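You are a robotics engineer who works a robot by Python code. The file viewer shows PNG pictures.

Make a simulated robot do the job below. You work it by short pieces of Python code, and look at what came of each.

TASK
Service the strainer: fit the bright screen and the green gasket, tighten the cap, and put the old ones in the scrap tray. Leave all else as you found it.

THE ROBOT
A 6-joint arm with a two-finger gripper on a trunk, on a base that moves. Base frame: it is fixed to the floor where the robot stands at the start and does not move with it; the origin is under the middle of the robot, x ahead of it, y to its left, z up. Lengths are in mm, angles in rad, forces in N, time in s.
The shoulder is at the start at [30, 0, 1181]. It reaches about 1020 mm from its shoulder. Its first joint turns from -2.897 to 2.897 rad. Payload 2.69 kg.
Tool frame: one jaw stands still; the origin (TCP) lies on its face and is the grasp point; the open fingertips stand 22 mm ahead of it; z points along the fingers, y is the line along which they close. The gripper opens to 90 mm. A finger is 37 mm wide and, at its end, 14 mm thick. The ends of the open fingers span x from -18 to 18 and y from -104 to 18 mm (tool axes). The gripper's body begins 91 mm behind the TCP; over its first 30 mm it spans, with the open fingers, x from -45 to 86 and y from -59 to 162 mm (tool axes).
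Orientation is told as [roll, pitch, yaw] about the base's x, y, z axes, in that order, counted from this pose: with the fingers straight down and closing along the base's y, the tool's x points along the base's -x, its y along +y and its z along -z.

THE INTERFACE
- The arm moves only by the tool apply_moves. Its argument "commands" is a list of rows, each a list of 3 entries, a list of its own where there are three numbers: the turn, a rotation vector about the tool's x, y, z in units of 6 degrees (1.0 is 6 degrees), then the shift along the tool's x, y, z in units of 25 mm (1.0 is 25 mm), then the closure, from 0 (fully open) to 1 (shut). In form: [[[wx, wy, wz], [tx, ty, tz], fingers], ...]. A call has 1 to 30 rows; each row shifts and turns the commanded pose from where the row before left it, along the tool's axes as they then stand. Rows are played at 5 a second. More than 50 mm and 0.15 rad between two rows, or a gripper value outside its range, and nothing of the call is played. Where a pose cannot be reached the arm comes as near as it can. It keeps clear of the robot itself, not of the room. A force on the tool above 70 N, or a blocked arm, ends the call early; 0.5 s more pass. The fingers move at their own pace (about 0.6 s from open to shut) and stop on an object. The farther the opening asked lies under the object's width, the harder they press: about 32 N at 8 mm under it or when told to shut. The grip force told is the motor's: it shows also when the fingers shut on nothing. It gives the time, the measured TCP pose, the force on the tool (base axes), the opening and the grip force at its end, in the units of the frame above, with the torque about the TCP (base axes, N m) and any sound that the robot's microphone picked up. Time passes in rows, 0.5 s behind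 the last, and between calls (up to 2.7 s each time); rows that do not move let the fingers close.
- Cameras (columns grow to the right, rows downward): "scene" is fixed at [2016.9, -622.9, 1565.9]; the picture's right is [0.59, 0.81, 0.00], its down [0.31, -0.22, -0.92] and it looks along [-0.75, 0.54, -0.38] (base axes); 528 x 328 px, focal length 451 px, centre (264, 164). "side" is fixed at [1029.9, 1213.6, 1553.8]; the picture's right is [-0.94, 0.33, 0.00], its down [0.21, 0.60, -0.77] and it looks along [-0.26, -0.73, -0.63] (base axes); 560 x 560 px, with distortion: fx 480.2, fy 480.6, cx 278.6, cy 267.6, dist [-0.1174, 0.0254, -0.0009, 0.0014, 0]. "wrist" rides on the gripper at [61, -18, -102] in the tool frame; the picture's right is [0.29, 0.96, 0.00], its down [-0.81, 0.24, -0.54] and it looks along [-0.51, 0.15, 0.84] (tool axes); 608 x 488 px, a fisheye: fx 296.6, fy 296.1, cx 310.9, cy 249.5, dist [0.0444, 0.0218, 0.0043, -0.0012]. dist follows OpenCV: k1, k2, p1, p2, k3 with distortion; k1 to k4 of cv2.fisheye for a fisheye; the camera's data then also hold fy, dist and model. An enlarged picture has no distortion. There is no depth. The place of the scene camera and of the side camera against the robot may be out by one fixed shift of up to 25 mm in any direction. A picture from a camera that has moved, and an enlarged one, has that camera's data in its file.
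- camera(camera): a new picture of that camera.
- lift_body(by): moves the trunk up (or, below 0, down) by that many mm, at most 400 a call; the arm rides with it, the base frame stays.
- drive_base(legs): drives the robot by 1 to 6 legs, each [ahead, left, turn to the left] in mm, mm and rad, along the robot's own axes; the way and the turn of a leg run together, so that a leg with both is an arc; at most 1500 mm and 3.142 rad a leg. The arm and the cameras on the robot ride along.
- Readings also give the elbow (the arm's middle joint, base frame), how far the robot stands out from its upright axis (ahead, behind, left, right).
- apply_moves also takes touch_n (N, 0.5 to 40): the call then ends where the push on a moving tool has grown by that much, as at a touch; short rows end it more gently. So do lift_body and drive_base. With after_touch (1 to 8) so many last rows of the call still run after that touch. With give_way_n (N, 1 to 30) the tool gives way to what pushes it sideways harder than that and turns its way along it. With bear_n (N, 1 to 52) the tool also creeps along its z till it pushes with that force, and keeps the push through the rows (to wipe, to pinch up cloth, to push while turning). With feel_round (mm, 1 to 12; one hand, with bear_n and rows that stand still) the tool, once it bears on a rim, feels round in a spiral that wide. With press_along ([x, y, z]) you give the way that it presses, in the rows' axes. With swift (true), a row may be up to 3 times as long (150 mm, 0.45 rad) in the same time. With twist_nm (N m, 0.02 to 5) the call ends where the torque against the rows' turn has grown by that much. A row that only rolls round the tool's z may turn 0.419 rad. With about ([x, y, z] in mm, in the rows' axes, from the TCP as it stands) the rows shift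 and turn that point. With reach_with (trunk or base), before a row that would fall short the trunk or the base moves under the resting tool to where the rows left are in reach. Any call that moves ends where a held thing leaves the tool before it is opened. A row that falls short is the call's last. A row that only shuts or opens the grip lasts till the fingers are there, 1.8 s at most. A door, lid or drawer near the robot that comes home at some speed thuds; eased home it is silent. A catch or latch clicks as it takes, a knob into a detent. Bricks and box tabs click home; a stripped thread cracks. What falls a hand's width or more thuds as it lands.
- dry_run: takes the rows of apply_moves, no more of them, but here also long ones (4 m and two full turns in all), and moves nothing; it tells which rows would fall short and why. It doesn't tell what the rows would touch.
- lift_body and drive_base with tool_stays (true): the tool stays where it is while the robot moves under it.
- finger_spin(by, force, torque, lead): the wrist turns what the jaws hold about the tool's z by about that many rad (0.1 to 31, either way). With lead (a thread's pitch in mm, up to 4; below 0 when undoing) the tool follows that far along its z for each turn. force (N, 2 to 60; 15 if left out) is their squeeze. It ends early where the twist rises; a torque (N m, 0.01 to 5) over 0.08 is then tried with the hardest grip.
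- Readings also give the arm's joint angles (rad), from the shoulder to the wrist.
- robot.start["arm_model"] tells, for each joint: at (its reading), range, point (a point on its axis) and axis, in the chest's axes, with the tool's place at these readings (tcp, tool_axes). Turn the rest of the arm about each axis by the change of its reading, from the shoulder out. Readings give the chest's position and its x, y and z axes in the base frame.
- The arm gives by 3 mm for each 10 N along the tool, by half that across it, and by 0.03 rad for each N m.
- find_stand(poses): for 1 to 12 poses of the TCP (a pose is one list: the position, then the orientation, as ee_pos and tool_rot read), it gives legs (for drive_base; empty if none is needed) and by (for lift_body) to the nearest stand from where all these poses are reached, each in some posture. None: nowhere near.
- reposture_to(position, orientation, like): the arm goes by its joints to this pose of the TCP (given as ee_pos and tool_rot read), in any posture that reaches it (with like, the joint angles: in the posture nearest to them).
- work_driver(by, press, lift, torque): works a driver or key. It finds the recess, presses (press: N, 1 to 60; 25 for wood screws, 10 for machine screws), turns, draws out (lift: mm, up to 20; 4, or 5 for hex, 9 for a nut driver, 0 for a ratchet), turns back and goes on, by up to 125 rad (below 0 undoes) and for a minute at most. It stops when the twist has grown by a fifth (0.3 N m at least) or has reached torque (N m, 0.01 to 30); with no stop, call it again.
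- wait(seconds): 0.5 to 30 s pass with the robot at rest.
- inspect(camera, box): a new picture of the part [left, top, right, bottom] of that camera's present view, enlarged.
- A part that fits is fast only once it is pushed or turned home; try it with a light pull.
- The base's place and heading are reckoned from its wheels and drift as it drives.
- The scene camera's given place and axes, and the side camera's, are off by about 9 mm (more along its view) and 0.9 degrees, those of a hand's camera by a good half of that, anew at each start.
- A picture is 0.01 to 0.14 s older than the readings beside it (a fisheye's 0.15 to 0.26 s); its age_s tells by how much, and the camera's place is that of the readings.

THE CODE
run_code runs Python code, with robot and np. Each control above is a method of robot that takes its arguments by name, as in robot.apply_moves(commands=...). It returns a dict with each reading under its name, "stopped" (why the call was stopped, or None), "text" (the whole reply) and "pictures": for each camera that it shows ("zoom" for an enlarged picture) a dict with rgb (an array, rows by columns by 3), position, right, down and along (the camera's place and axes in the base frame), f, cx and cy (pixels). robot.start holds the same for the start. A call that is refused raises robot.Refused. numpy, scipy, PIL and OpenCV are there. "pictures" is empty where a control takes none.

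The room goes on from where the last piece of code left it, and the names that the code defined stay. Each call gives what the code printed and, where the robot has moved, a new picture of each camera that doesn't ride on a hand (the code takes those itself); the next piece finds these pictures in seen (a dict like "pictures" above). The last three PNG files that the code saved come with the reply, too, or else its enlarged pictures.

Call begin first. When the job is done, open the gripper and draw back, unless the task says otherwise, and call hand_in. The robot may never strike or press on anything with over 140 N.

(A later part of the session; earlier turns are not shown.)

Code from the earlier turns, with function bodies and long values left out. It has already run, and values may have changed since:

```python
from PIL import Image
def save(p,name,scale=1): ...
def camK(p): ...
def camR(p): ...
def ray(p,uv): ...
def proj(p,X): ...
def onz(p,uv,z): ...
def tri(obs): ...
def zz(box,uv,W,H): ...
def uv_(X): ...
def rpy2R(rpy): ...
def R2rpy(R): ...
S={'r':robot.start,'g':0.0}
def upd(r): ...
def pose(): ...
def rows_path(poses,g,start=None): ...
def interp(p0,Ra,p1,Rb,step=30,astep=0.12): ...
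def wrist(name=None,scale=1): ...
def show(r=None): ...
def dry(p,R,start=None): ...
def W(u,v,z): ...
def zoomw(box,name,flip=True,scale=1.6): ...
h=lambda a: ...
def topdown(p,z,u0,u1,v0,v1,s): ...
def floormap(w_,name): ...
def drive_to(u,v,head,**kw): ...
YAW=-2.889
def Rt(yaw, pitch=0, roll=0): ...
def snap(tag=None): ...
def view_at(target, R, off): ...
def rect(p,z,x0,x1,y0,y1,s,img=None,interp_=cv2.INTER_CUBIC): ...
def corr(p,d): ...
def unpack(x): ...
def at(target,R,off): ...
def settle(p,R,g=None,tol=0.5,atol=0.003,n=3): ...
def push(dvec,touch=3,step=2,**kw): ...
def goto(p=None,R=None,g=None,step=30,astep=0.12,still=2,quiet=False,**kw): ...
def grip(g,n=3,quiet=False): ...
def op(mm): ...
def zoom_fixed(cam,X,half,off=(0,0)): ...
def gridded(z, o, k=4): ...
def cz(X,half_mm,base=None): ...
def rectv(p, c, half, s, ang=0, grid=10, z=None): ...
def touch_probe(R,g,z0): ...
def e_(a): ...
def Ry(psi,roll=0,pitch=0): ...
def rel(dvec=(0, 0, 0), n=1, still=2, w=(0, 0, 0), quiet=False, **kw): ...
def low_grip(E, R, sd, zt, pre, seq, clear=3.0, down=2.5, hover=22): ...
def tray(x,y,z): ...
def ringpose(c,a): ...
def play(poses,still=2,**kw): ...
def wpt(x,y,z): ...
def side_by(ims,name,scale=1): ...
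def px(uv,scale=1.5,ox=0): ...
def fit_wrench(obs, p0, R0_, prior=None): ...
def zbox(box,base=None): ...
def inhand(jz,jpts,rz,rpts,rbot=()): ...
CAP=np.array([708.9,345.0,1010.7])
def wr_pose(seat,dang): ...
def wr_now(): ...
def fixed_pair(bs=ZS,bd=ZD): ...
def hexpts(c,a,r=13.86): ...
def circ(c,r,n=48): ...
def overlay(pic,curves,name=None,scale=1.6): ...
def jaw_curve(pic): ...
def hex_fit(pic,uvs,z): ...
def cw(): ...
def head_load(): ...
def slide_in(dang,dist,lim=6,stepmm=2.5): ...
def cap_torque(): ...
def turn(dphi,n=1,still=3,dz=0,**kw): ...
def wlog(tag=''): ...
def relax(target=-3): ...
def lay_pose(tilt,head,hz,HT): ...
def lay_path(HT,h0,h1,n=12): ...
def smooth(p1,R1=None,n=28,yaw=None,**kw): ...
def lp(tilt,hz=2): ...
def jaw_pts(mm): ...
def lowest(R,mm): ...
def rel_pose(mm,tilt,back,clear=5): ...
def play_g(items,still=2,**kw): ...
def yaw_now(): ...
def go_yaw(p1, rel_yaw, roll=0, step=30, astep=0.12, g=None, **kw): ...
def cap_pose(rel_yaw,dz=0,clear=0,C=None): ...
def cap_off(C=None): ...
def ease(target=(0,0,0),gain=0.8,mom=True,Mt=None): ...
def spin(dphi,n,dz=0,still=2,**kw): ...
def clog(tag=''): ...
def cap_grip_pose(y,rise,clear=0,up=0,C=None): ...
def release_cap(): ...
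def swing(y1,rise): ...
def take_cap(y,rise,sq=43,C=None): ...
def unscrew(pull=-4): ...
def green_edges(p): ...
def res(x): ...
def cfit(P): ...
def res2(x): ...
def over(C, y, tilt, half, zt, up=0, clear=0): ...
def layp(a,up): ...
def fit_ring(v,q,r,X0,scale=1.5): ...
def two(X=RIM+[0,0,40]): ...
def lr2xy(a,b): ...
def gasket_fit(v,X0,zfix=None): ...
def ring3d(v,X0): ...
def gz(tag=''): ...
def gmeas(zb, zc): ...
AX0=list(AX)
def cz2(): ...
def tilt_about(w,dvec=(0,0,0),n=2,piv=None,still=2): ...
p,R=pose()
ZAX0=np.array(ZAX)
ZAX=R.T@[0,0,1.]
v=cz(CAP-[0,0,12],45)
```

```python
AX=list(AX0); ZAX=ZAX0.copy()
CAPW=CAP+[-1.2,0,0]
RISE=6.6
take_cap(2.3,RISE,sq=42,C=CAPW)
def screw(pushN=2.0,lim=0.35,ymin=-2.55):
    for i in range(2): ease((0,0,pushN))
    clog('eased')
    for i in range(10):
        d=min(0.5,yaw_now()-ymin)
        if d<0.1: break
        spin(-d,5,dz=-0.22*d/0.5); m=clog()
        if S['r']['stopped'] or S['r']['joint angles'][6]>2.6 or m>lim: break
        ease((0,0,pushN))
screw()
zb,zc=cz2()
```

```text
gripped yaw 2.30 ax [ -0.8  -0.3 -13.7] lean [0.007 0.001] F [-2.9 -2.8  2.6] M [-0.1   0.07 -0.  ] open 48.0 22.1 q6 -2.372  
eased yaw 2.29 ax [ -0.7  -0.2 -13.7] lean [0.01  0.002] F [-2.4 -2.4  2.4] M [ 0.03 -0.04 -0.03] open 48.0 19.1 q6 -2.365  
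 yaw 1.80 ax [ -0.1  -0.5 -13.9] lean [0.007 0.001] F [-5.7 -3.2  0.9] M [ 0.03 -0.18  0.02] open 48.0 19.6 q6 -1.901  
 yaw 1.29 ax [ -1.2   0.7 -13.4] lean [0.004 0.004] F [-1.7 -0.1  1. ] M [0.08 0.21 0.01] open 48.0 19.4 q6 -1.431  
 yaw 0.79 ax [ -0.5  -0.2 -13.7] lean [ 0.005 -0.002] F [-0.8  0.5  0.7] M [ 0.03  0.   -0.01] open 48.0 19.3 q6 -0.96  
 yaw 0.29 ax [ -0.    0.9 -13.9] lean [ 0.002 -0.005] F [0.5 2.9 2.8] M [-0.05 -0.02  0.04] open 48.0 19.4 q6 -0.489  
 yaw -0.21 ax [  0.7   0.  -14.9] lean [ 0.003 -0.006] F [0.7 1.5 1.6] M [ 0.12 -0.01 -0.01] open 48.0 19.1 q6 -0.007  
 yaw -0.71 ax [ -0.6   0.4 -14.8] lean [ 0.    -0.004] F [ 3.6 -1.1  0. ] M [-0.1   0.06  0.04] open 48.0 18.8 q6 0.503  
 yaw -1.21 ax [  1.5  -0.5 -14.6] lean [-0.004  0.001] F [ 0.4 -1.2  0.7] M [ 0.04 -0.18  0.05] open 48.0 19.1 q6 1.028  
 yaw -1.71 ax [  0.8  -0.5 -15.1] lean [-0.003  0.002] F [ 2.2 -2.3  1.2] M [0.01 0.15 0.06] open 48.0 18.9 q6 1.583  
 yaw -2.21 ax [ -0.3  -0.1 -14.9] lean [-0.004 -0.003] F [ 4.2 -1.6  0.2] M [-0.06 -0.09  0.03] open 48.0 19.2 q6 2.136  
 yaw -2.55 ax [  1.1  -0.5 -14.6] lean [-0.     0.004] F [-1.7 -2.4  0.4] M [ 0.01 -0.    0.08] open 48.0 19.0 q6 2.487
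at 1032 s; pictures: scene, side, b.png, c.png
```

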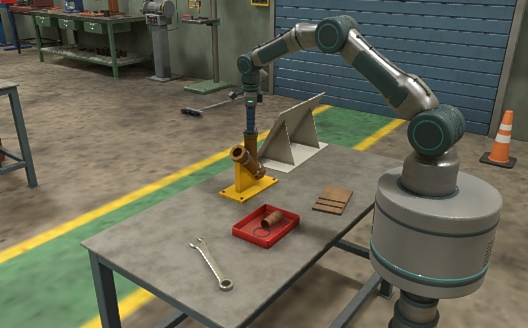

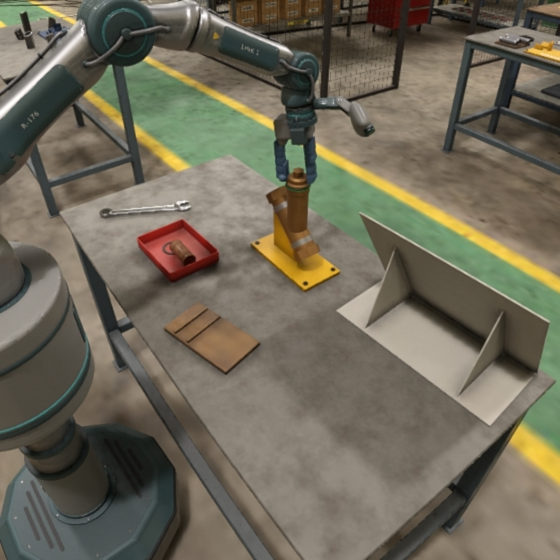

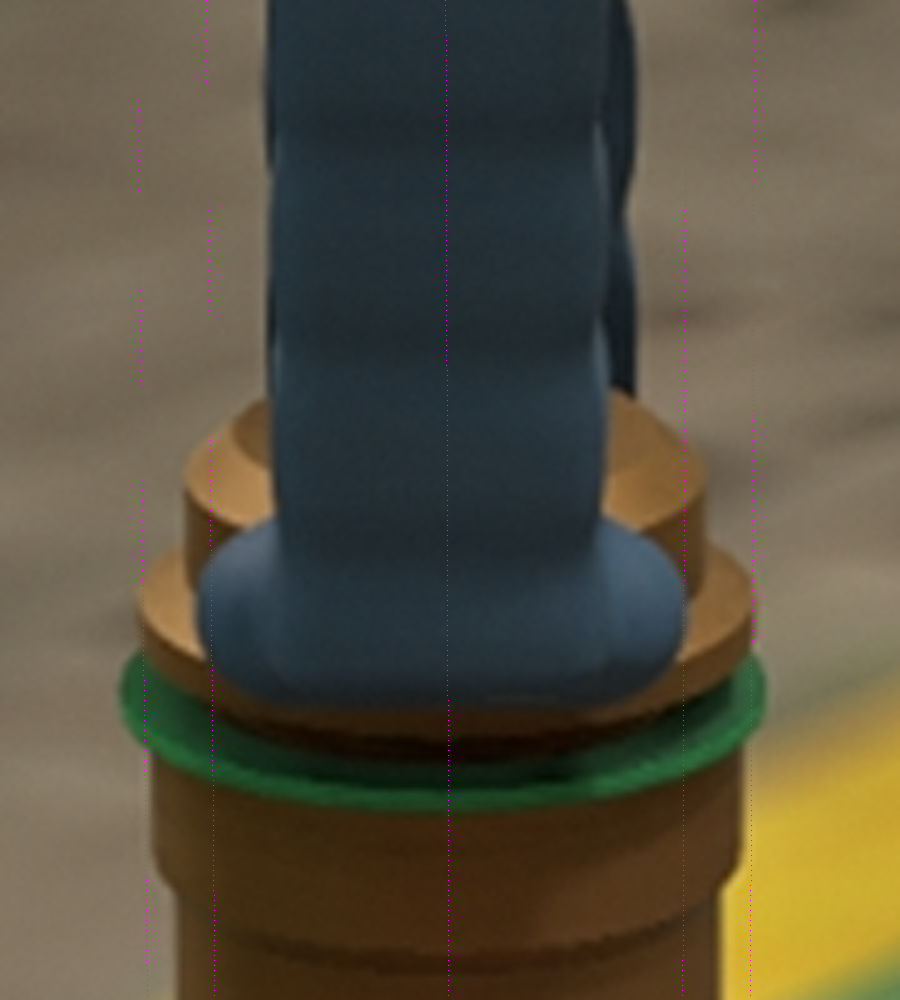

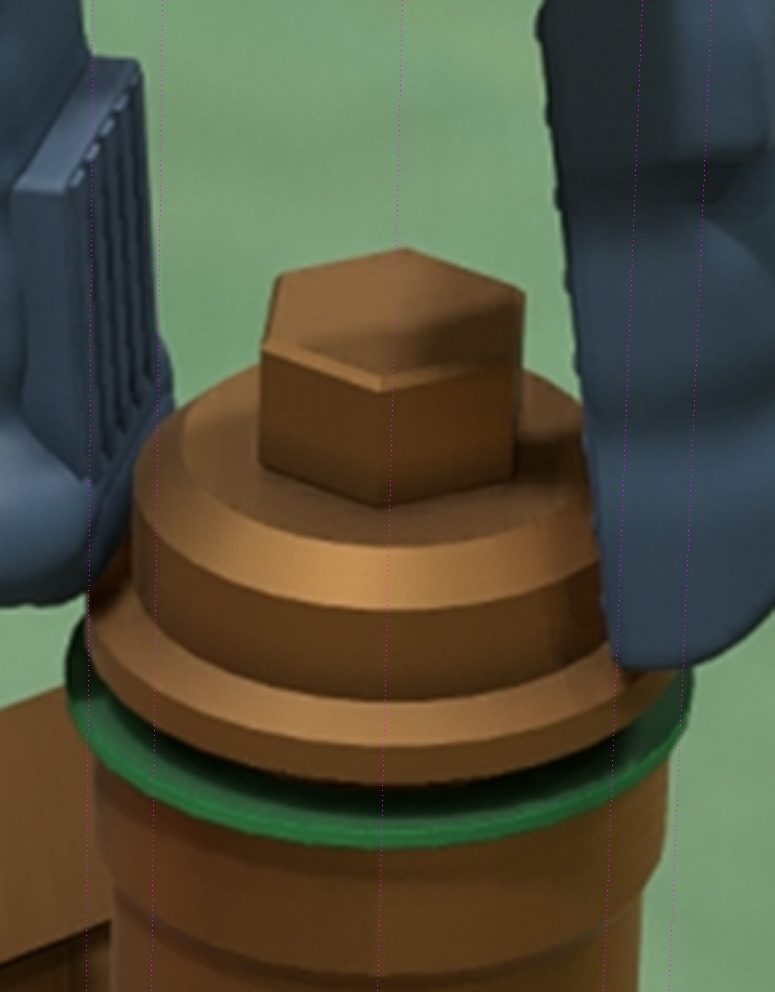

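```python
RISE=4.9
release_cap(); swing(2.35,RISE); take_cap(2.35,RISE,sq=42,C=CAP+[-1.5,-0.5,0]); screw()
zb,zc=cz2()
```

```text
t 1043.6 pos [722.3, 367.1, 1016.5] rot [0.15, 0.005, -0.538] F [0.5, -0.8, 0.0] M [-0.01, -0.06, 0.04] open 58.7 ff 0.0 q [0.117, 0.916, 0.0, 1.066, -0.127, 1.246, -2.421]  ['mean force: [-0.29, 0.24, 0.48]']
gripped yaw 2.35 ax [ -0.3  -2.4 -15.5] lean [-0.001  0.005] F [0.2 0.5 0.7] M [-0.05  0.08 -0.05] open 47.4 16.2 q6 -2.423  
eased yaw 2.35 ax [ -0.3  -2.4 -15.4] lean [-0.001  0.006] F [ 0.2 -0.4  3.3] M [ 0.07 -0.02  0.  ] open 47.4 16.8 q6 -2.423  
 yaw 1.85 ax [ -1.2  -0.4 -15. ] lean [0.009 0.002] F [-3.9 -2.8  2.6] M [ 0.11 -0.11  0.03] open 47.4 19.4 q6 -1.953  
 yaw 1.35 ax [ -1.7  -2.4 -15.4] lean [0.009 0.001] F [-5.3 -2.4  1.1] M [ 0.08 -0.11  0.05] open 46.8 18.5 q6 -1.487  
 yaw 0.84 ax [ -0.8   0.3 -16. ] lean [0.008 0.   ] F [-3.6  1.2  0.8] M [ 0.   -0.08  0.06] open 46.8 19.0 q6 -1.012  
 yaw 0.34 ax [ -1.7   0.9 -16.7] lean [ 0.004 -0.003] F [-0.4  3.6  0.8] M [ 0.02 -0.08  0.07] open 46.8 18.5 q6 -0.538  
 yaw -0.16 ax [ -0.7   1.1 -15.8] lean [-0.003 -0.004] F [4.1 5.  1.6] M [0.03 0.   0.01] open 46.8 19.4 q6 -0.052  
 yaw -0.66 ax [ -0.6   1.3 -15.9] lean [-0.01  -0.002] F [2.8 5.1 3.2] M [ 0.06 -0.09  0.02] open 46.8 18.5 q6 0.449  
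 yaw -1.16 ax [ -0.4   1.3 -16.9] lean [-0.008 -0.008] F [2.  2.  1.2] M [ 0.07 -0.18 -0.02] open 46.8 18.9 q6 0.976  
 yaw -1.65 ax [  0.4   1.1 -16.3] lean [-0.012 -0.003] F [4.7 0.1 1.7] M [-0.08  0.02  0.01] open 46.8 18.9 q6 1.517  
 yaw -2.15 ax [  0.5  -0.1 -16.9] lean [-0.013 -0.003] F [ 2.1 -2.4  0.1] M [-0.08 -0.07  0.05] open 46.8 18.5 q6 2.065  
 yaw -2.55 ax [  1.2   0.3 -18. ] lean [-0.011  0.002] F [ 1.4 -2.4 -0.3] M [-0.12 -0.12  0.04] open 46.8 18.4 q6 2.496
at 1072 s; pictures: scene, side, b.png, c.png
```

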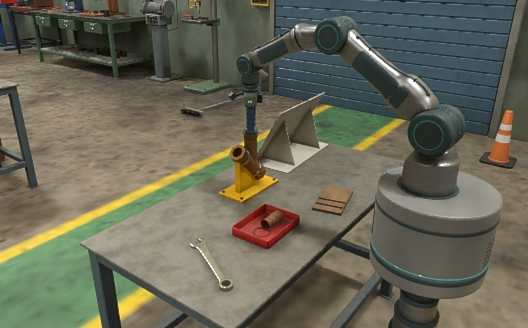

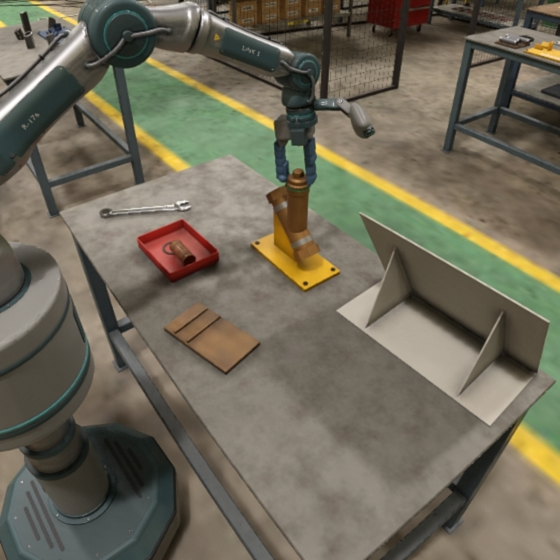

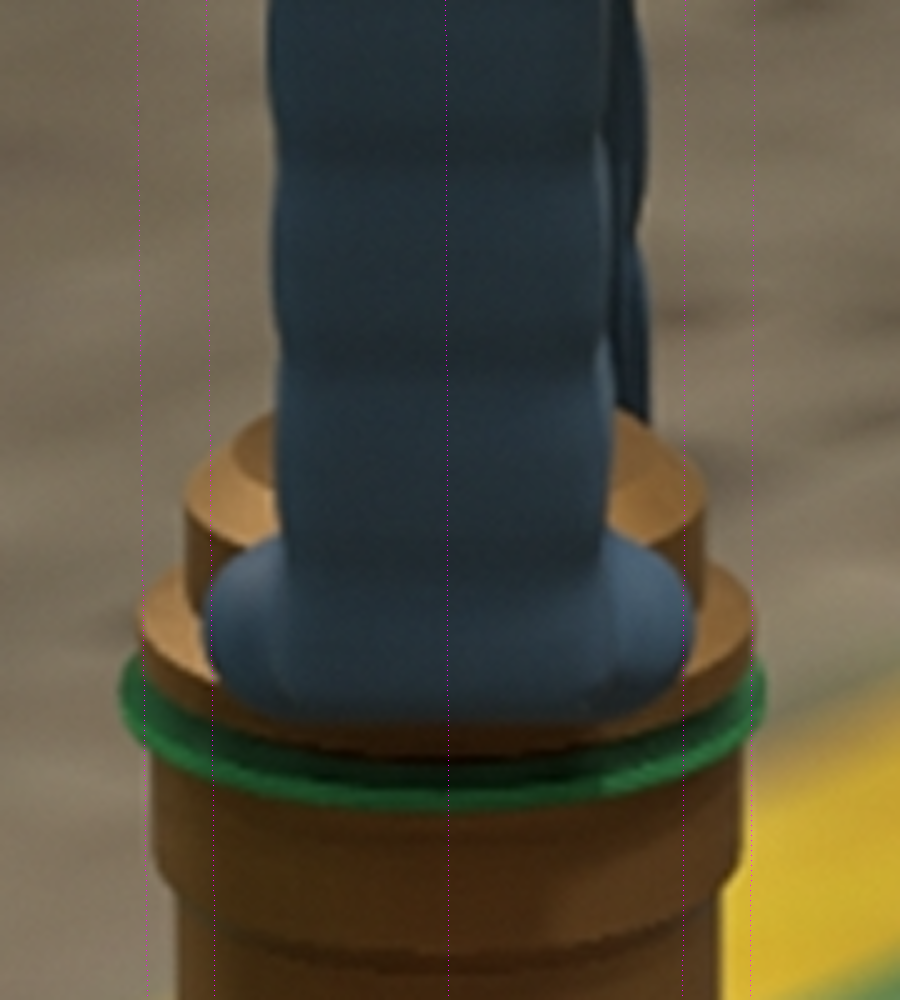

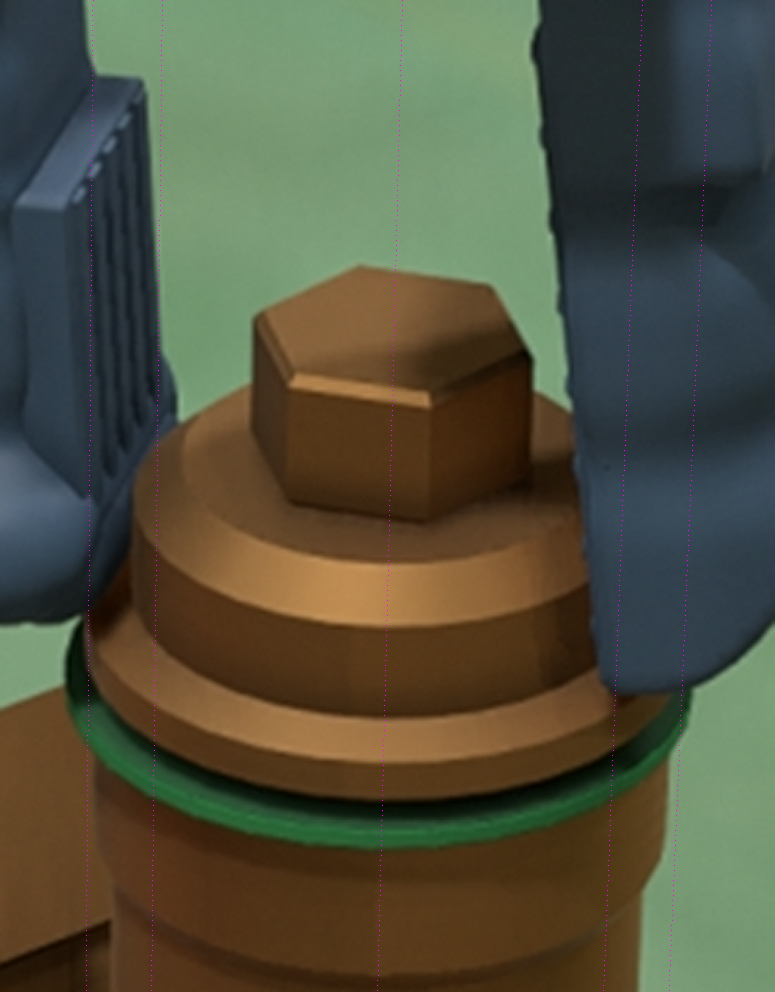

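```python
RISE=3.0
release_cap(); swing(2.35,RISE); take_cap(2.35,RISE,sq=42,C=CAP+[-1.5,-0.5,0]); screw()
zb,zc=cz2()
```

```text
t 1083.6 pos [723.2, 366.3, 1015.8] rot [0.147, 0.006, -0.54] F [0.1, 0.5, 0.7] M [0.0, 0.01, 0.0] open 58.8 ff 0.1 q [0.115, 0.915, 0.0, 1.075, -0.126, 1.239, -2.417]  ['mean force: [-0.15, -0.38, -0.1]']
gripped yaw 2.35 ax [ -0.7   0.4 -17.1] lean [0.006 0.002] F [-0.4 -0.6  3. ] M [-0.02  0.02 -0.02] open 48.0 24.7 q6 -2.419  
eased yaw 2.35 ax [ -0.7   0.4 -17.1] lean [0.004 0.003] F [ 0.1 -0.4  0.7] M [-0.06  0.05 -0.03] open 48.0 25.9 q6 -2.419  
 yaw 1.85 ax [ -0.7  -0.2 -16.9] lean [ 0.008 -0.004] F [-1.5 -1.5  0.8] M [ 0.06 -0.01 -0.01] open 48.0 25.3 q6 -1.948  
 yaw 1.35 ax [ -1.1   0.2 -16.4] lean [0.005 0.001] F [0.9 1.8 3.5] M [0.05 0.   0.03] open 48.0 25.1 q6 -1.482  
 yaw 0.84 ax [  0.2   1.3 -17.8] lean [ 0.001 -0.012] F [2.7 2.9 1.7] M [ 0.07 -0.01  0.05] open 48.0 25.4 q6 -1.0  
 yaw 0.35 ax [ -0.3   0.9 -17.3] lean [ 0.003 -0.006] F [ 1.9  1.9 -0.6] M [0.06 0.03 0.05] open 48.0 25.4 q6 -0.541  
 yaw -0.15 ax [  0.5   0.9 -17.6] lean [-0.001 -0.005] F [3.  1.2 1.6] M [-0.08 -0.02  0.07] open 48.0 19.1 q6 -0.056  
 yaw -0.65 ax [  0.1   0.9 -17.7] lean [ 0.003 -0.007] F [ 2.1 -0.2  1.5] M [ 0.11 -0.06 -0.03] open 48.0 19.4 q6 0.445  
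 yaw -1.15 ax [  0.4   1.3 -18.5] lean [-0.005 -0.004] F [ 1.9 -2.   1.5] M [-0.13  0.16  0.06] open 48.0 19.6 q6 0.969  
 yaw -1.65 ax [ -0.4  -0.4 -17.9] lean [-0.003 -0.005] F [ 1.4 -2.6  1.7] M [-0.05  0.34  0.08] open 48.0 19.3 q6 1.522  
 yaw -2.15 ax [  0.1  -0.3 -19.2] lean [-0.     0.002] F [ 0.2 -2.5  0. ] M [-0.07 -0.38 -0.01] open 48.0 19.1 q6 2.068  
 yaw -2.55 ax [ -0.5  -0.8 -17.7] lean [-0.002 -0.001] F [ 1.6 -2.7  1.7] M [ 0.02 -0.01  0.03] open 48.0 19.4 q6 2.494
at 1113 s; pictures: scene, side, b.png, c.png
```

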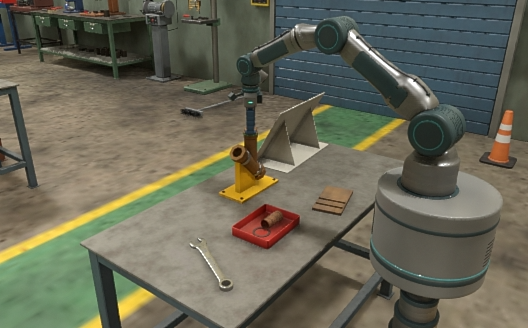

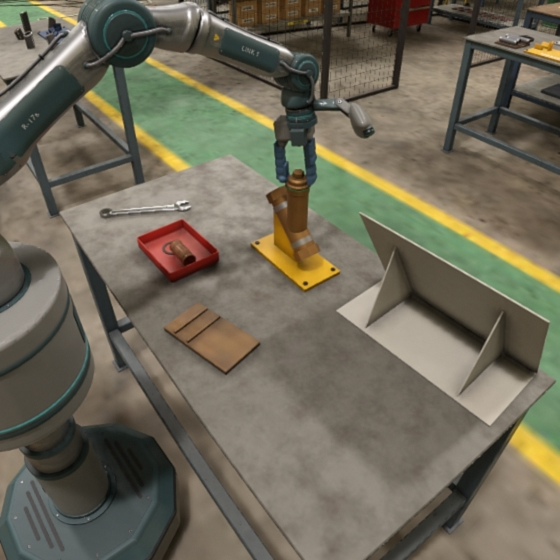

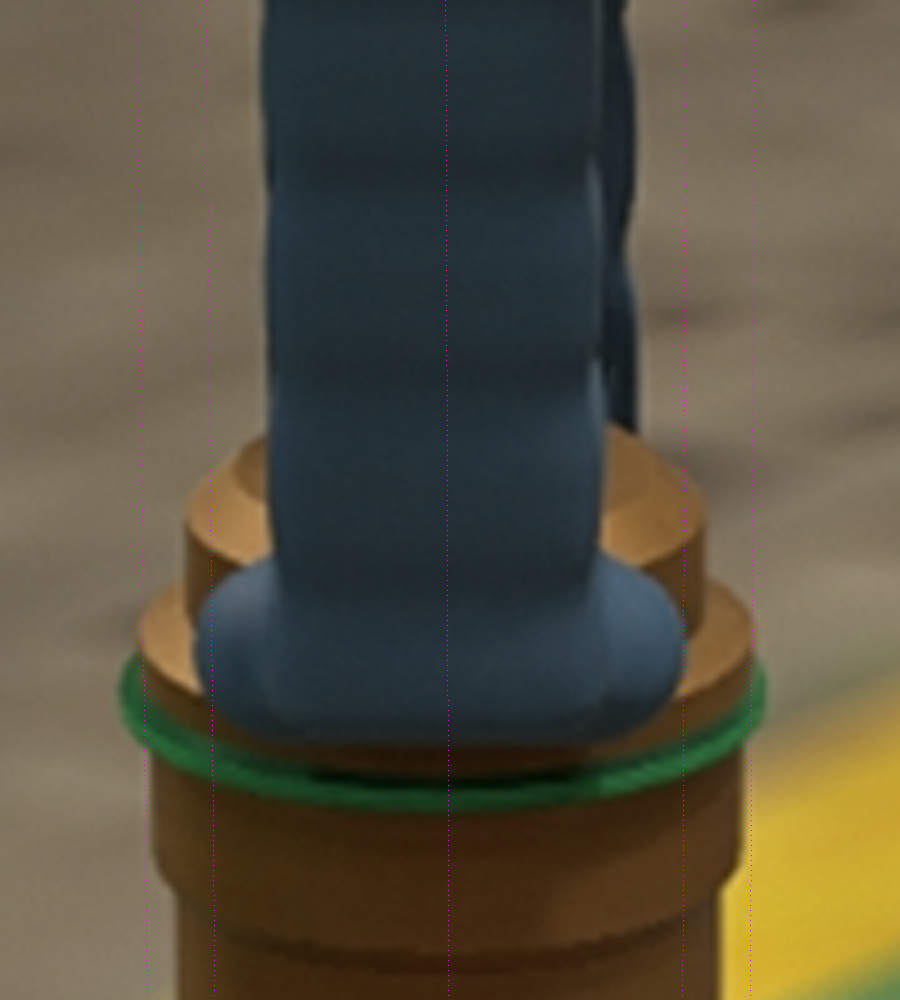

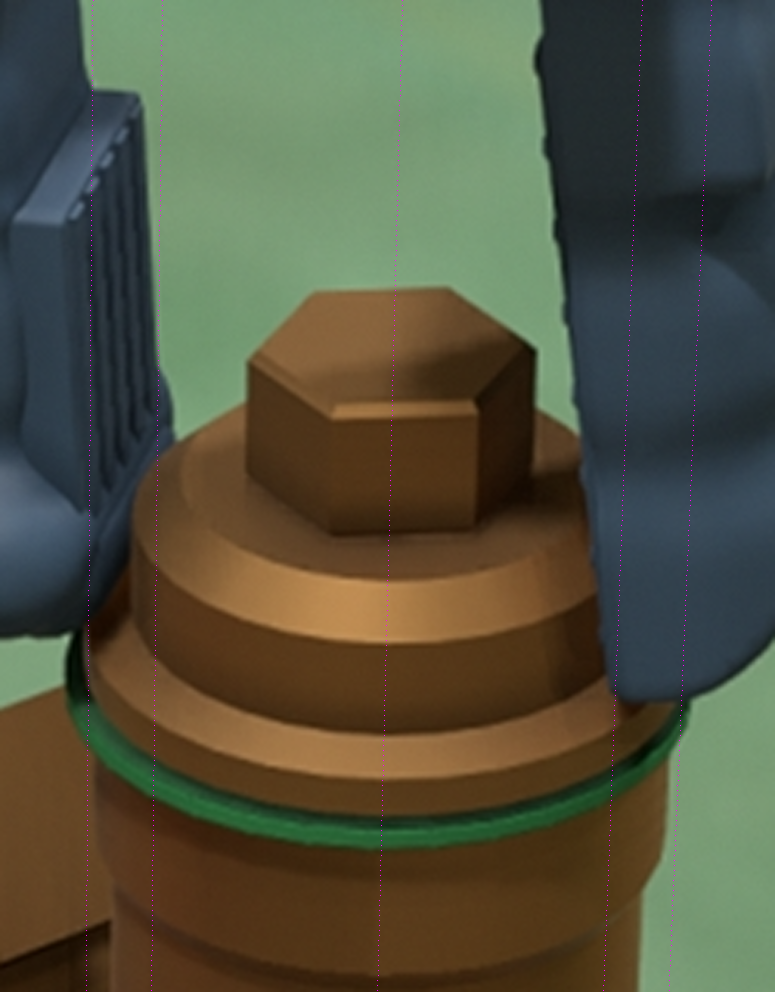

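```python
RISE=1.0
release_cap(); swing(2.35,RISE); take_cap(2.35,RISE,sq=39,C=CAP+[-1.5,-0.5,0])
for i in range(2): ease((0,0,2))
clog('eased')
TQ=[]
for i in range(20):
    spin(-0.25,3,dz=-0.1,still=3); m=clog(); TQ.append((yaw_now(),m))
    if S['r']['stopped'] or S['r']['joint angles'][6]>2.5 or m>0.5: break
    ease((0,0,2))
zb,zc=cz2()
```

```text
t 1124.3 pos [723.6, 369.6, 1013.1] rot [0.143, -0.004, -0.534] F [-0.5, 0.3, -0.4] M [-0.02, -0.02, 0.0] open 58.9 ff 0.0 q [0.12, 0.922, 0.0, 1.07, -0.119, 1.239, -2.431]  ['mean force: [-0.24, 0.28, 0.04]']
gripped yaw 2.34 ax [ -1.6   1.2 -18.1] lean [0.002 0.003] F [ 0.4 -0.3  3.2] M [ 0.06 -0.08 -0.05] open 47.9 29.3 q6 -2.417  
eased yaw 2.34 ax [ -1.5   1.2 -18.1] lean [0.002 0.003] F [-0.2 -0.7  3. ] M [ 0.16 -0.07 -0.02] open 47.9 29.1 q6 -2.417  
 yaw 2.09 ax [ -2.2   0.5 -18.8] lean [ 0.003 -0.   ] F [-2.1  1.2  1.7] M [-0.15  0.23  0.06] open 47.9 28.6 q6 -2.18  
 yaw 1.85 ax [ -1.7   0.  -18.8] lean [0.004 0.   ] F [-0.4  1.4  3.8] M [ 0.11 -0.28  0.03] open 47.7 28.9 q6 -1.948  
 yaw 1.59 ax [ -1.2  -0.  -19.1] lean [-0.002  0.002] F [-0.4  1.1  1.3] M [-0.05  0.38  0.05] open 47.9 28.6 q6 -1.714  
 yaw 1.35 ax [ -0.9   0.8 -19.1] lean [ 0.001 -0.001] F [2.4 0.  1.2] M [-0.01  0.37  0.08] open 47.6 28.8 q6 -1.482  
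 yaw 1.09 ax [ -0.3  -0.  -19.4] lean [ 0.002 -0.004] F [2.8 2.  3.3] M [0.01 0.1  0.01] open 47.6 28.4 q6 -1.241  
 yaw 0.85 ax [ -2.    0.6 -19.1] lean [ 0.007 -0.002] F [4.4 2.2 2. ] M [-0.26 -0.4   0.04] open 47.6 28.7 q6 -1.012  
 yaw 0.60 ax [ -0.7   2.  -18.9] lean [ 0.004 -0.002] F [ 0.1 -1.1  1.1] M [0.18 0.14 0.02] open 47.6 28.8 q6 -0.777  
 yaw 0.34 ax [ -0.2   0.8 -18.7] lean [ 0.002 -0.002] F [ 2.6 -0.2  1.4] M [ 0.05 -0.05  0.04] open 47.6 28.6 q6 -0.541  
 yaw 0.10 ax [ -0.3   0.3 -19.4] lean [ 0.    -0.001] F [2.8 0.9 1.6] M [0.06 0.06 0.04] open 47.6 28.7 q6 -0.305  
 yaw -0.16 ax [  1.    1.8 -19.3] lean [-0.001 -0.003] F [ 3.1 -0.2  3.9] M [-0.11 -0.06  0.  ] open 47.6 28.9 q6 -0.058  
 yaw -0.41 ax [ -0.1   1.9 -19.1] lean [ 0.002 -0.004] F [1.8 1.6 3.6] M [ 0.01 -0.01  0.04] open 47.6 28.6 q6 0.19  
 yaw -0.64 ax [  0.7   0.6 -19.8] lean [-0.003  0.   ] F [ 0.5  0.5 -1.4] M [ 0.13 -0.09 -0.13] open 47.6 28.7 q6 0.433  
 yaw -0.90 ax [  1.1   0.1 -18.9] lean [-0.002  0.003] F [-1.2 -4.8 -0.5] M [0.02 0.01 0.17] open 47.6 28.8 q6 0.693  
 yaw -1.14 ax [  1.4  -0.2 -19.7] lean [0.002 0.001] F [ 3.  -3.   3.7] M [-0.11  0.16  0.3 ] open 47.6 28.8 q6 0.956  
 yaw -1.39 ax [  1.1   0.8 -19.5] lean [-0.002  0.001] F [ 0.2 -2.   3.7] M [ 0.1  -0.12  0.5 ] open 47.9 28.9 q6 1.22
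at 1160 s; pictures: scene, side, b.png, c.png
```

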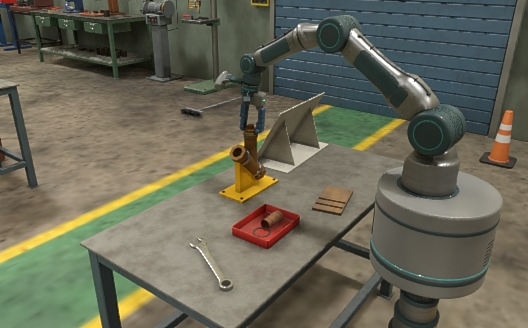

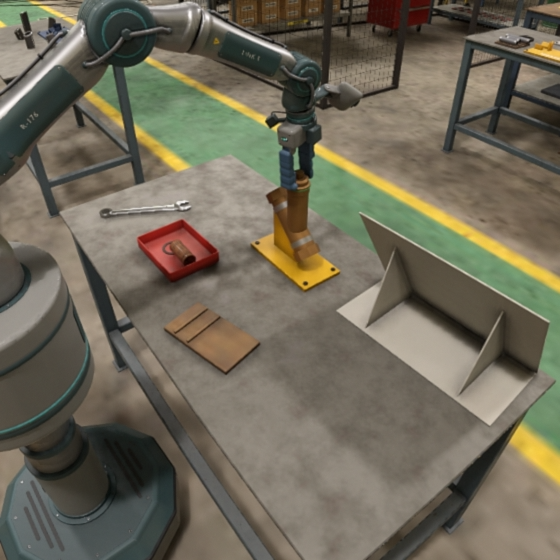

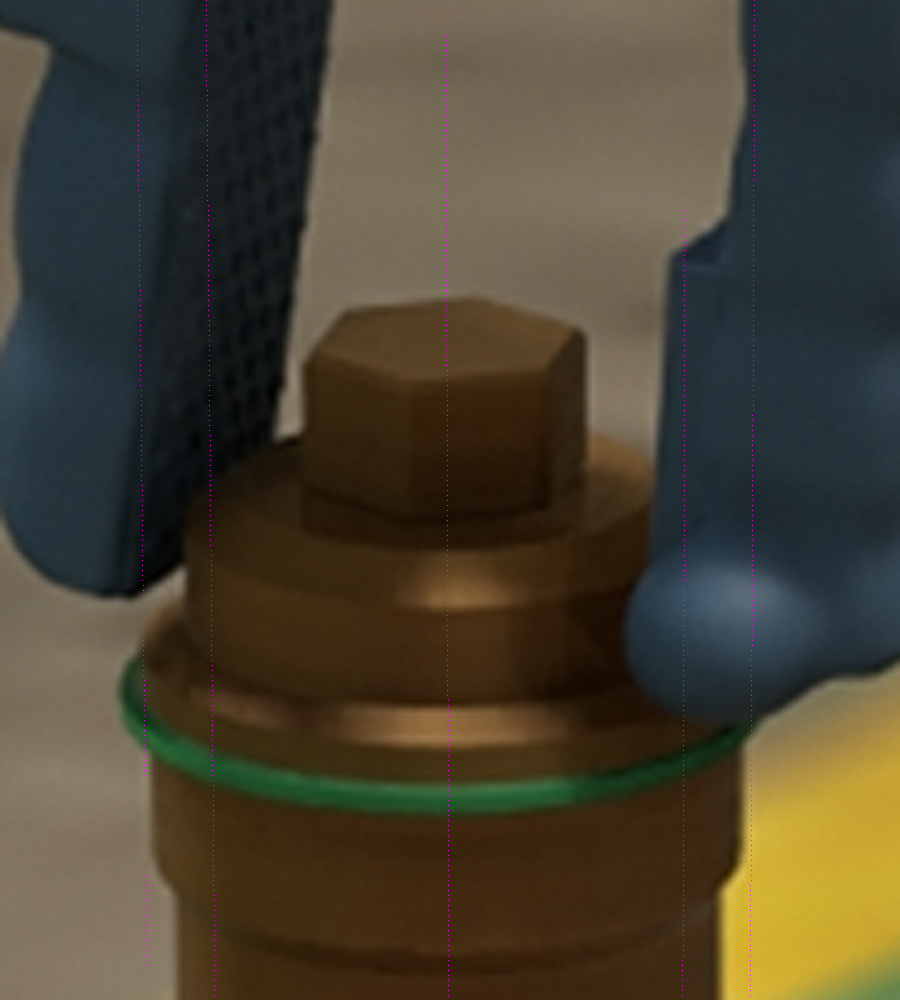

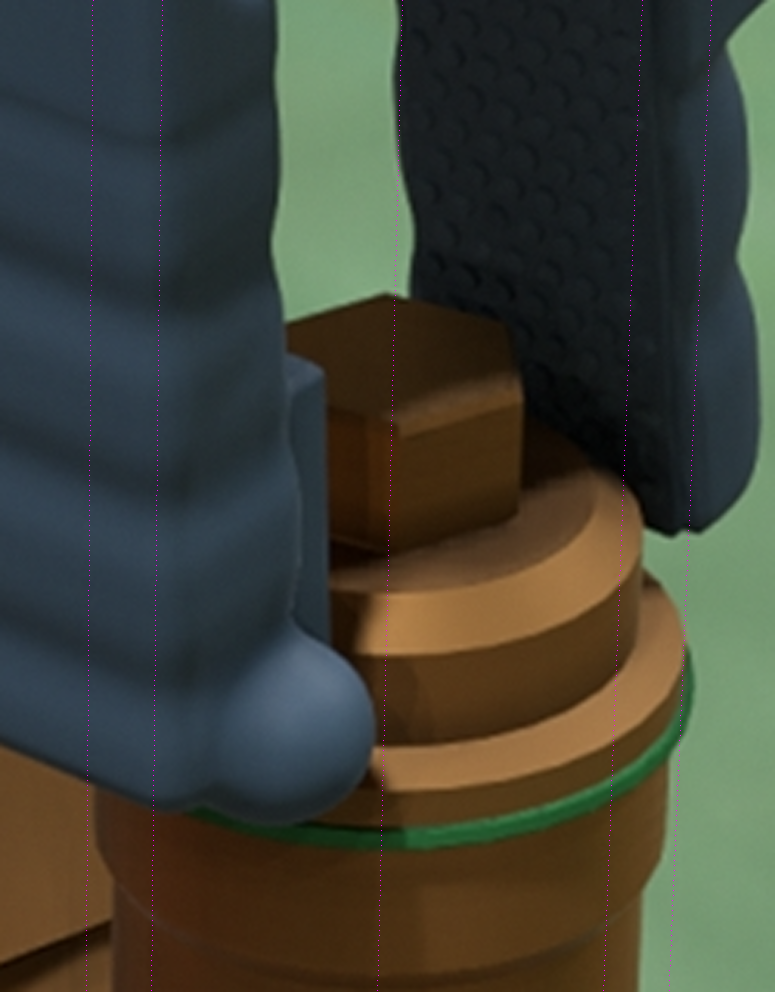

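```python
def hexview():
    p,R=pose(); return cz(p+R@np.array(AX)+[0,0,14],24)
H0=hexview(); grip(op(30),3)
for i in range(10):
    spin(-0.08,2,dz=-0.03,still=4); m=clog(); TQ.append((yaw_now(),m))
    if S['r']['stopped'] or m>0.92: break
H1=hexview(); side_by([H0,H1],'a.png')
```

```text
t 1160.7 pos [689.1, 336.8, 1007.3] rot [0.141, 0.003, 2.002] F [-1.0, -1.2, 4.4] M [0.22, -0.46, 0.24] open 47.9 ff 28.9 q [0.134, 0.883, 0.0, 1.161, 0.058, 0.96, 1.229]  ['mean force: [-0.43, -1.13, 3.72]']
 yaw -1.47 ax [ -0.    0.7 -19.5] lean [-0.006  0.002] F [-1.3 -0.4  1.7] M [ 0.13 -0.16  0.29] open 47.9 28.8 q6 1.309  
 yaw -1.55 ax [  0.1   1.5 -19.8] lean [-0.004 -0.001] F [-0.8  1.8  1.6] M [ 0.09 -0.24  0.34] open 47.9 29.4 q6 1.401  
 yaw -1.63 ax [  0.6   0.7 -20.2] lean [-0.002  0.002] F [0.2 2.3 1.6] M [-0.05  0.26  0.18] open 47.4 28.1 q6 1.496  
 yaw -1.72 ax [  0.9  -0.1 -19.6] lean [-0.001  0.002] F [ 0.2 -0.1  1.3] M [-0.   -0.06  0.05] open 47.2 26.5 q6 1.588  
 yaw -1.79 ax [  0.9   1.6 -19.6] lean [-0.004  0.003] F [ 1.4 -1.4  1.3] M [-0.01  0.27  0.43] open 46.8 31.6 q6 1.67  
 yaw -1.86 ax [  1.5   2.4 -19.1] lean [-0.003  0.   ] F [ 0.4 -0.9  1.4] M [ 0.01 -0.33  0.55] open 46.8 31.7 q6 1.751  
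 yaw -1.95 ax [  0.7   0.9 -20.9] lean [-0.003  0.001] F [-1.7 -2.2  1.3] M [0.15 0.48 0.48] open 46.8 31.9 q6 1.841  
 yaw -2.02 ax [  2.7   1.4 -20.6] lean [-0.002 -0.002] F [1.1 0.2 1.4] M [-0.08 -0.31  0.61] open 47.2 32.0 q6 1.927  
 yaw -2.11 ax [  0.3   2.6 -19.6] lean [-0.001 -0.003] F [1.2 2.6 1.8] M [-0.07 -0.37  0.58] open 47.7 31.8 q6 2.023  
 yaw -2.18 ax [  0.6   0.7 -19.9] lean [-0.003 -0.001] F [2.6 2.5 1.8] M [-0.04 -0.18  0.53] open 48.4 31.8 q6 2.108
at 1174 s; pictures: scene, side, a.png
```

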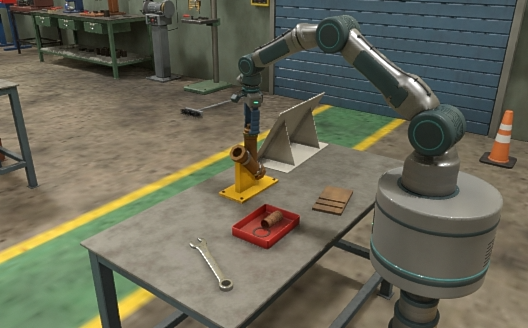

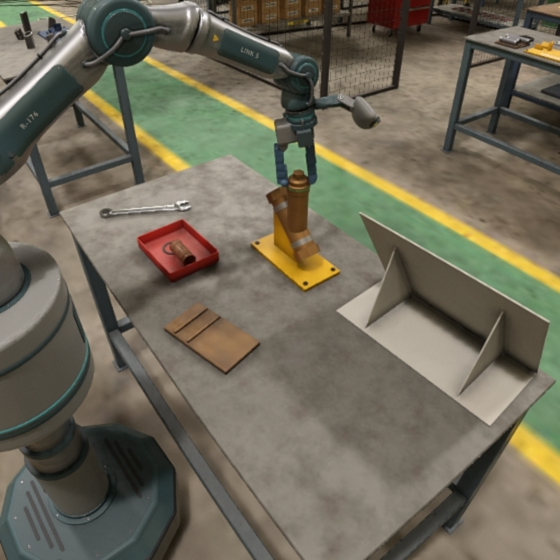

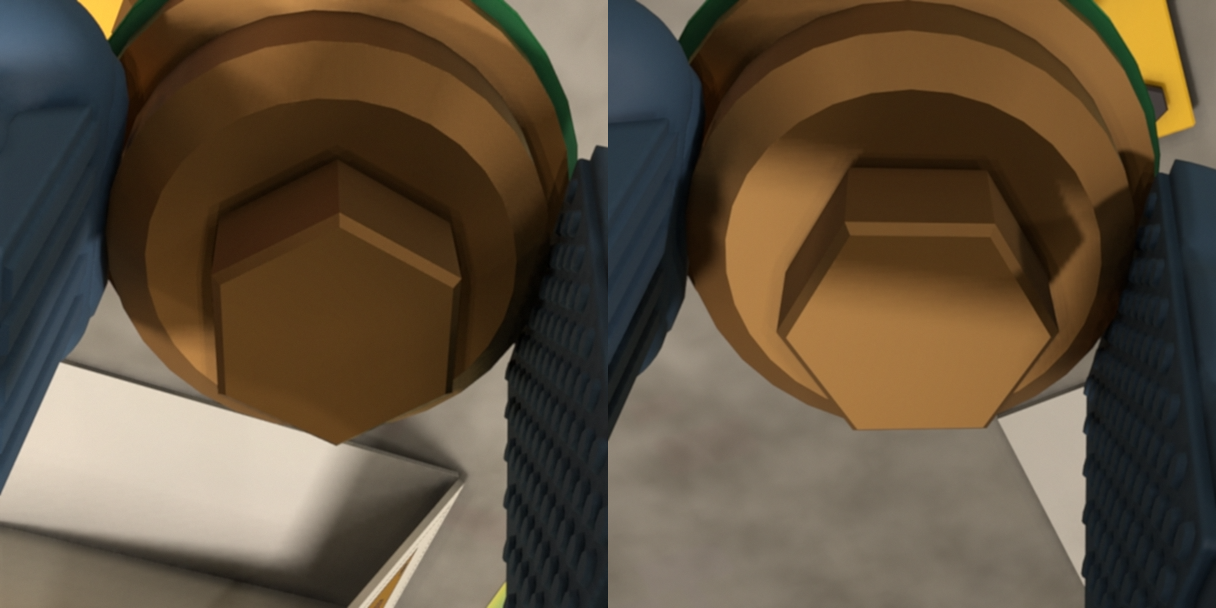

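```python
spin(0.015,1); release_cap(); 
TH_=0.16
def hexpose(y,up,clear): return over(CAP-[0,0,1.0],y,TH_,12,9.5,up,clear)
swing(-0.61,0)
p,R=pose(); goto(p+[0,0,22],quiet=True); grip(op(34),2,quiet=True)
p1,R1=hexpose(-0.61,16,3); goto(p1,R1,quiet=True); settle(p1,R1)
v=cz(CAP,26); save(v,'a.png',1.5); show()
Image.fromarray(rectv(v,CAP-[0,0,0.5],24,0.06,YAW-0.61+np.pi/2,grid=4)).save('b.png')
```

```text
t 1180.7 pos [699.3, 321.2, 1012.0] rot [0.143, -0.003, 2.783] F [0.8, -0.4, 0.1] M [0.02, 0.0, 0.03] open 58.8 ff 0.1 q [0.138, 0.894, 0.0, 1.122, 0.145, 1.059, 0.405]  ['mean force: [-0.12, 0.32, -0.32]']
t 1185.3 pos [703.3, 332.3, 1035.1] rot [0.16, -0.006, 2.787] F [0.3, -0.1, 0.1] M [0.01, 0.0, -0.01] open 34.2 ff 0.1 q [0.159, 0.848, 0.0, 1.147, 0.162, 1.072, 0.375]
at 1185 s; pictures: scene, side, a.png, b.png
```

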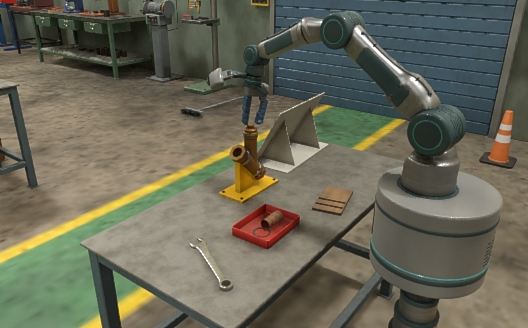

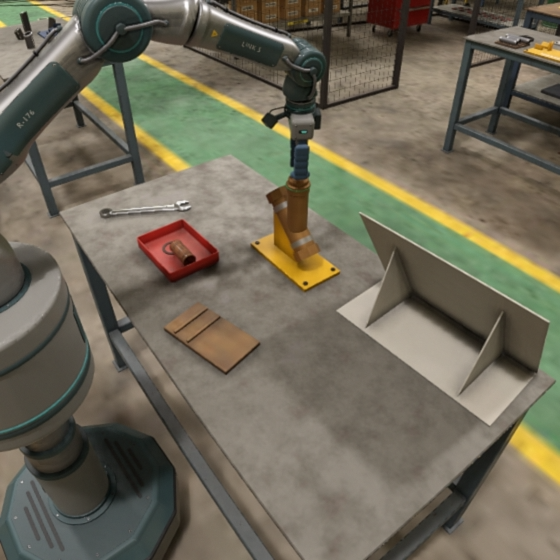

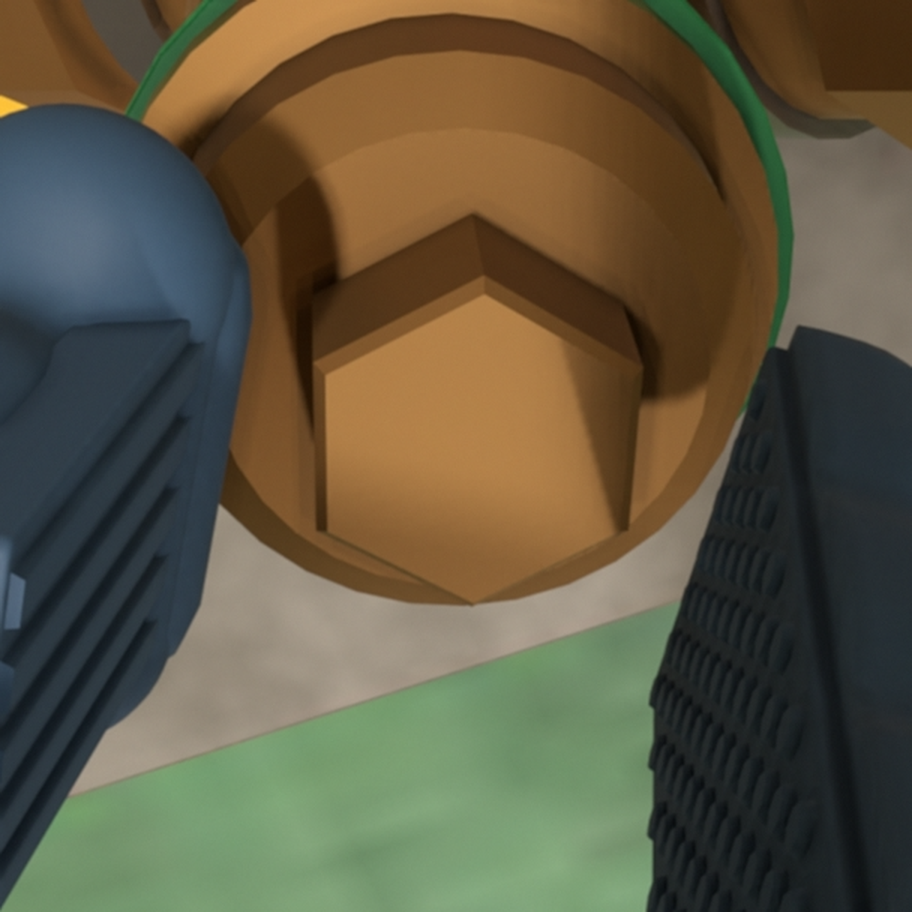

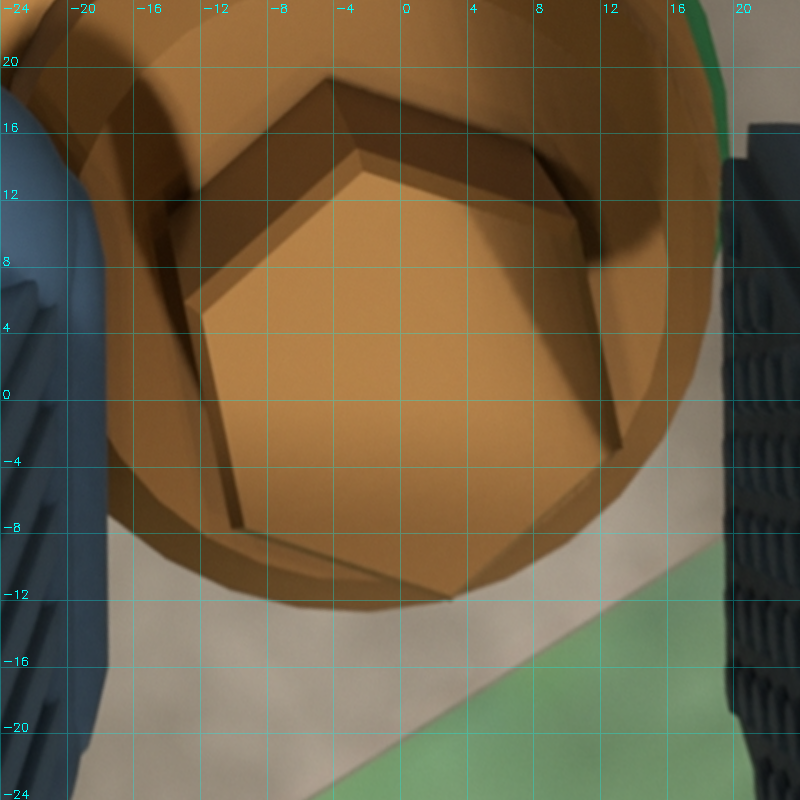

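```python
HC=CAP+1.1*Rt(-0.61)[:,0]+0.3*Rt(-0.61)[:,1]; YH=-0.405
def hexpose(y,up,clear): return over(HC-[0,0,1.0],y,TH_,12,9.5,up,clear)
p1,R1=hexpose(YH,14,3); goto(p1,R1,quiet=True); settle(p1,R1)
push([0,0,-20],touch=2.5,step=1); upd(robot.wait(seconds=0.5))
p,R=pose(); off=(p+R@[0,0,9.5]-HC)@Rt(YH)[:,1]-12; print('tip',(p+R@[0,0,22]-HC).round(1),'off',off)
zb,zc=cz2(); v=cz(CAP,26); Image.fromarray(rectv(v,HC-[0,0,0.5],24,0.06,YAW+YH+np.pi/2,grid=4)).save('a.png')
```

```text
t 1191.8 pos [706.4, 330.8, 1018.8] rot [0.156, 0.005, 2.993] F [-0.3, -0.4, 0.7] M [0.01, 0.04, -0.01] open 34.2 ff 0.1 q [0.161, 0.887, 0.0, 1.121, 0.173, 1.105, 0.168] STOP: stopped in row 17: the force on the tool changed by as much as was asked; the commanded pose now lies on the row's line, as far along as the tool got ["stopped in row 17: the force on the tool changed by as much as was asked; the commanded pose now lies on the row's line, as far along as the tool got"]
tip [ -3.7 -16.9 -13.5] off 3.3579278251751887
at 1192 s; pictures: scene, side, b.png, c.png, a.png
```

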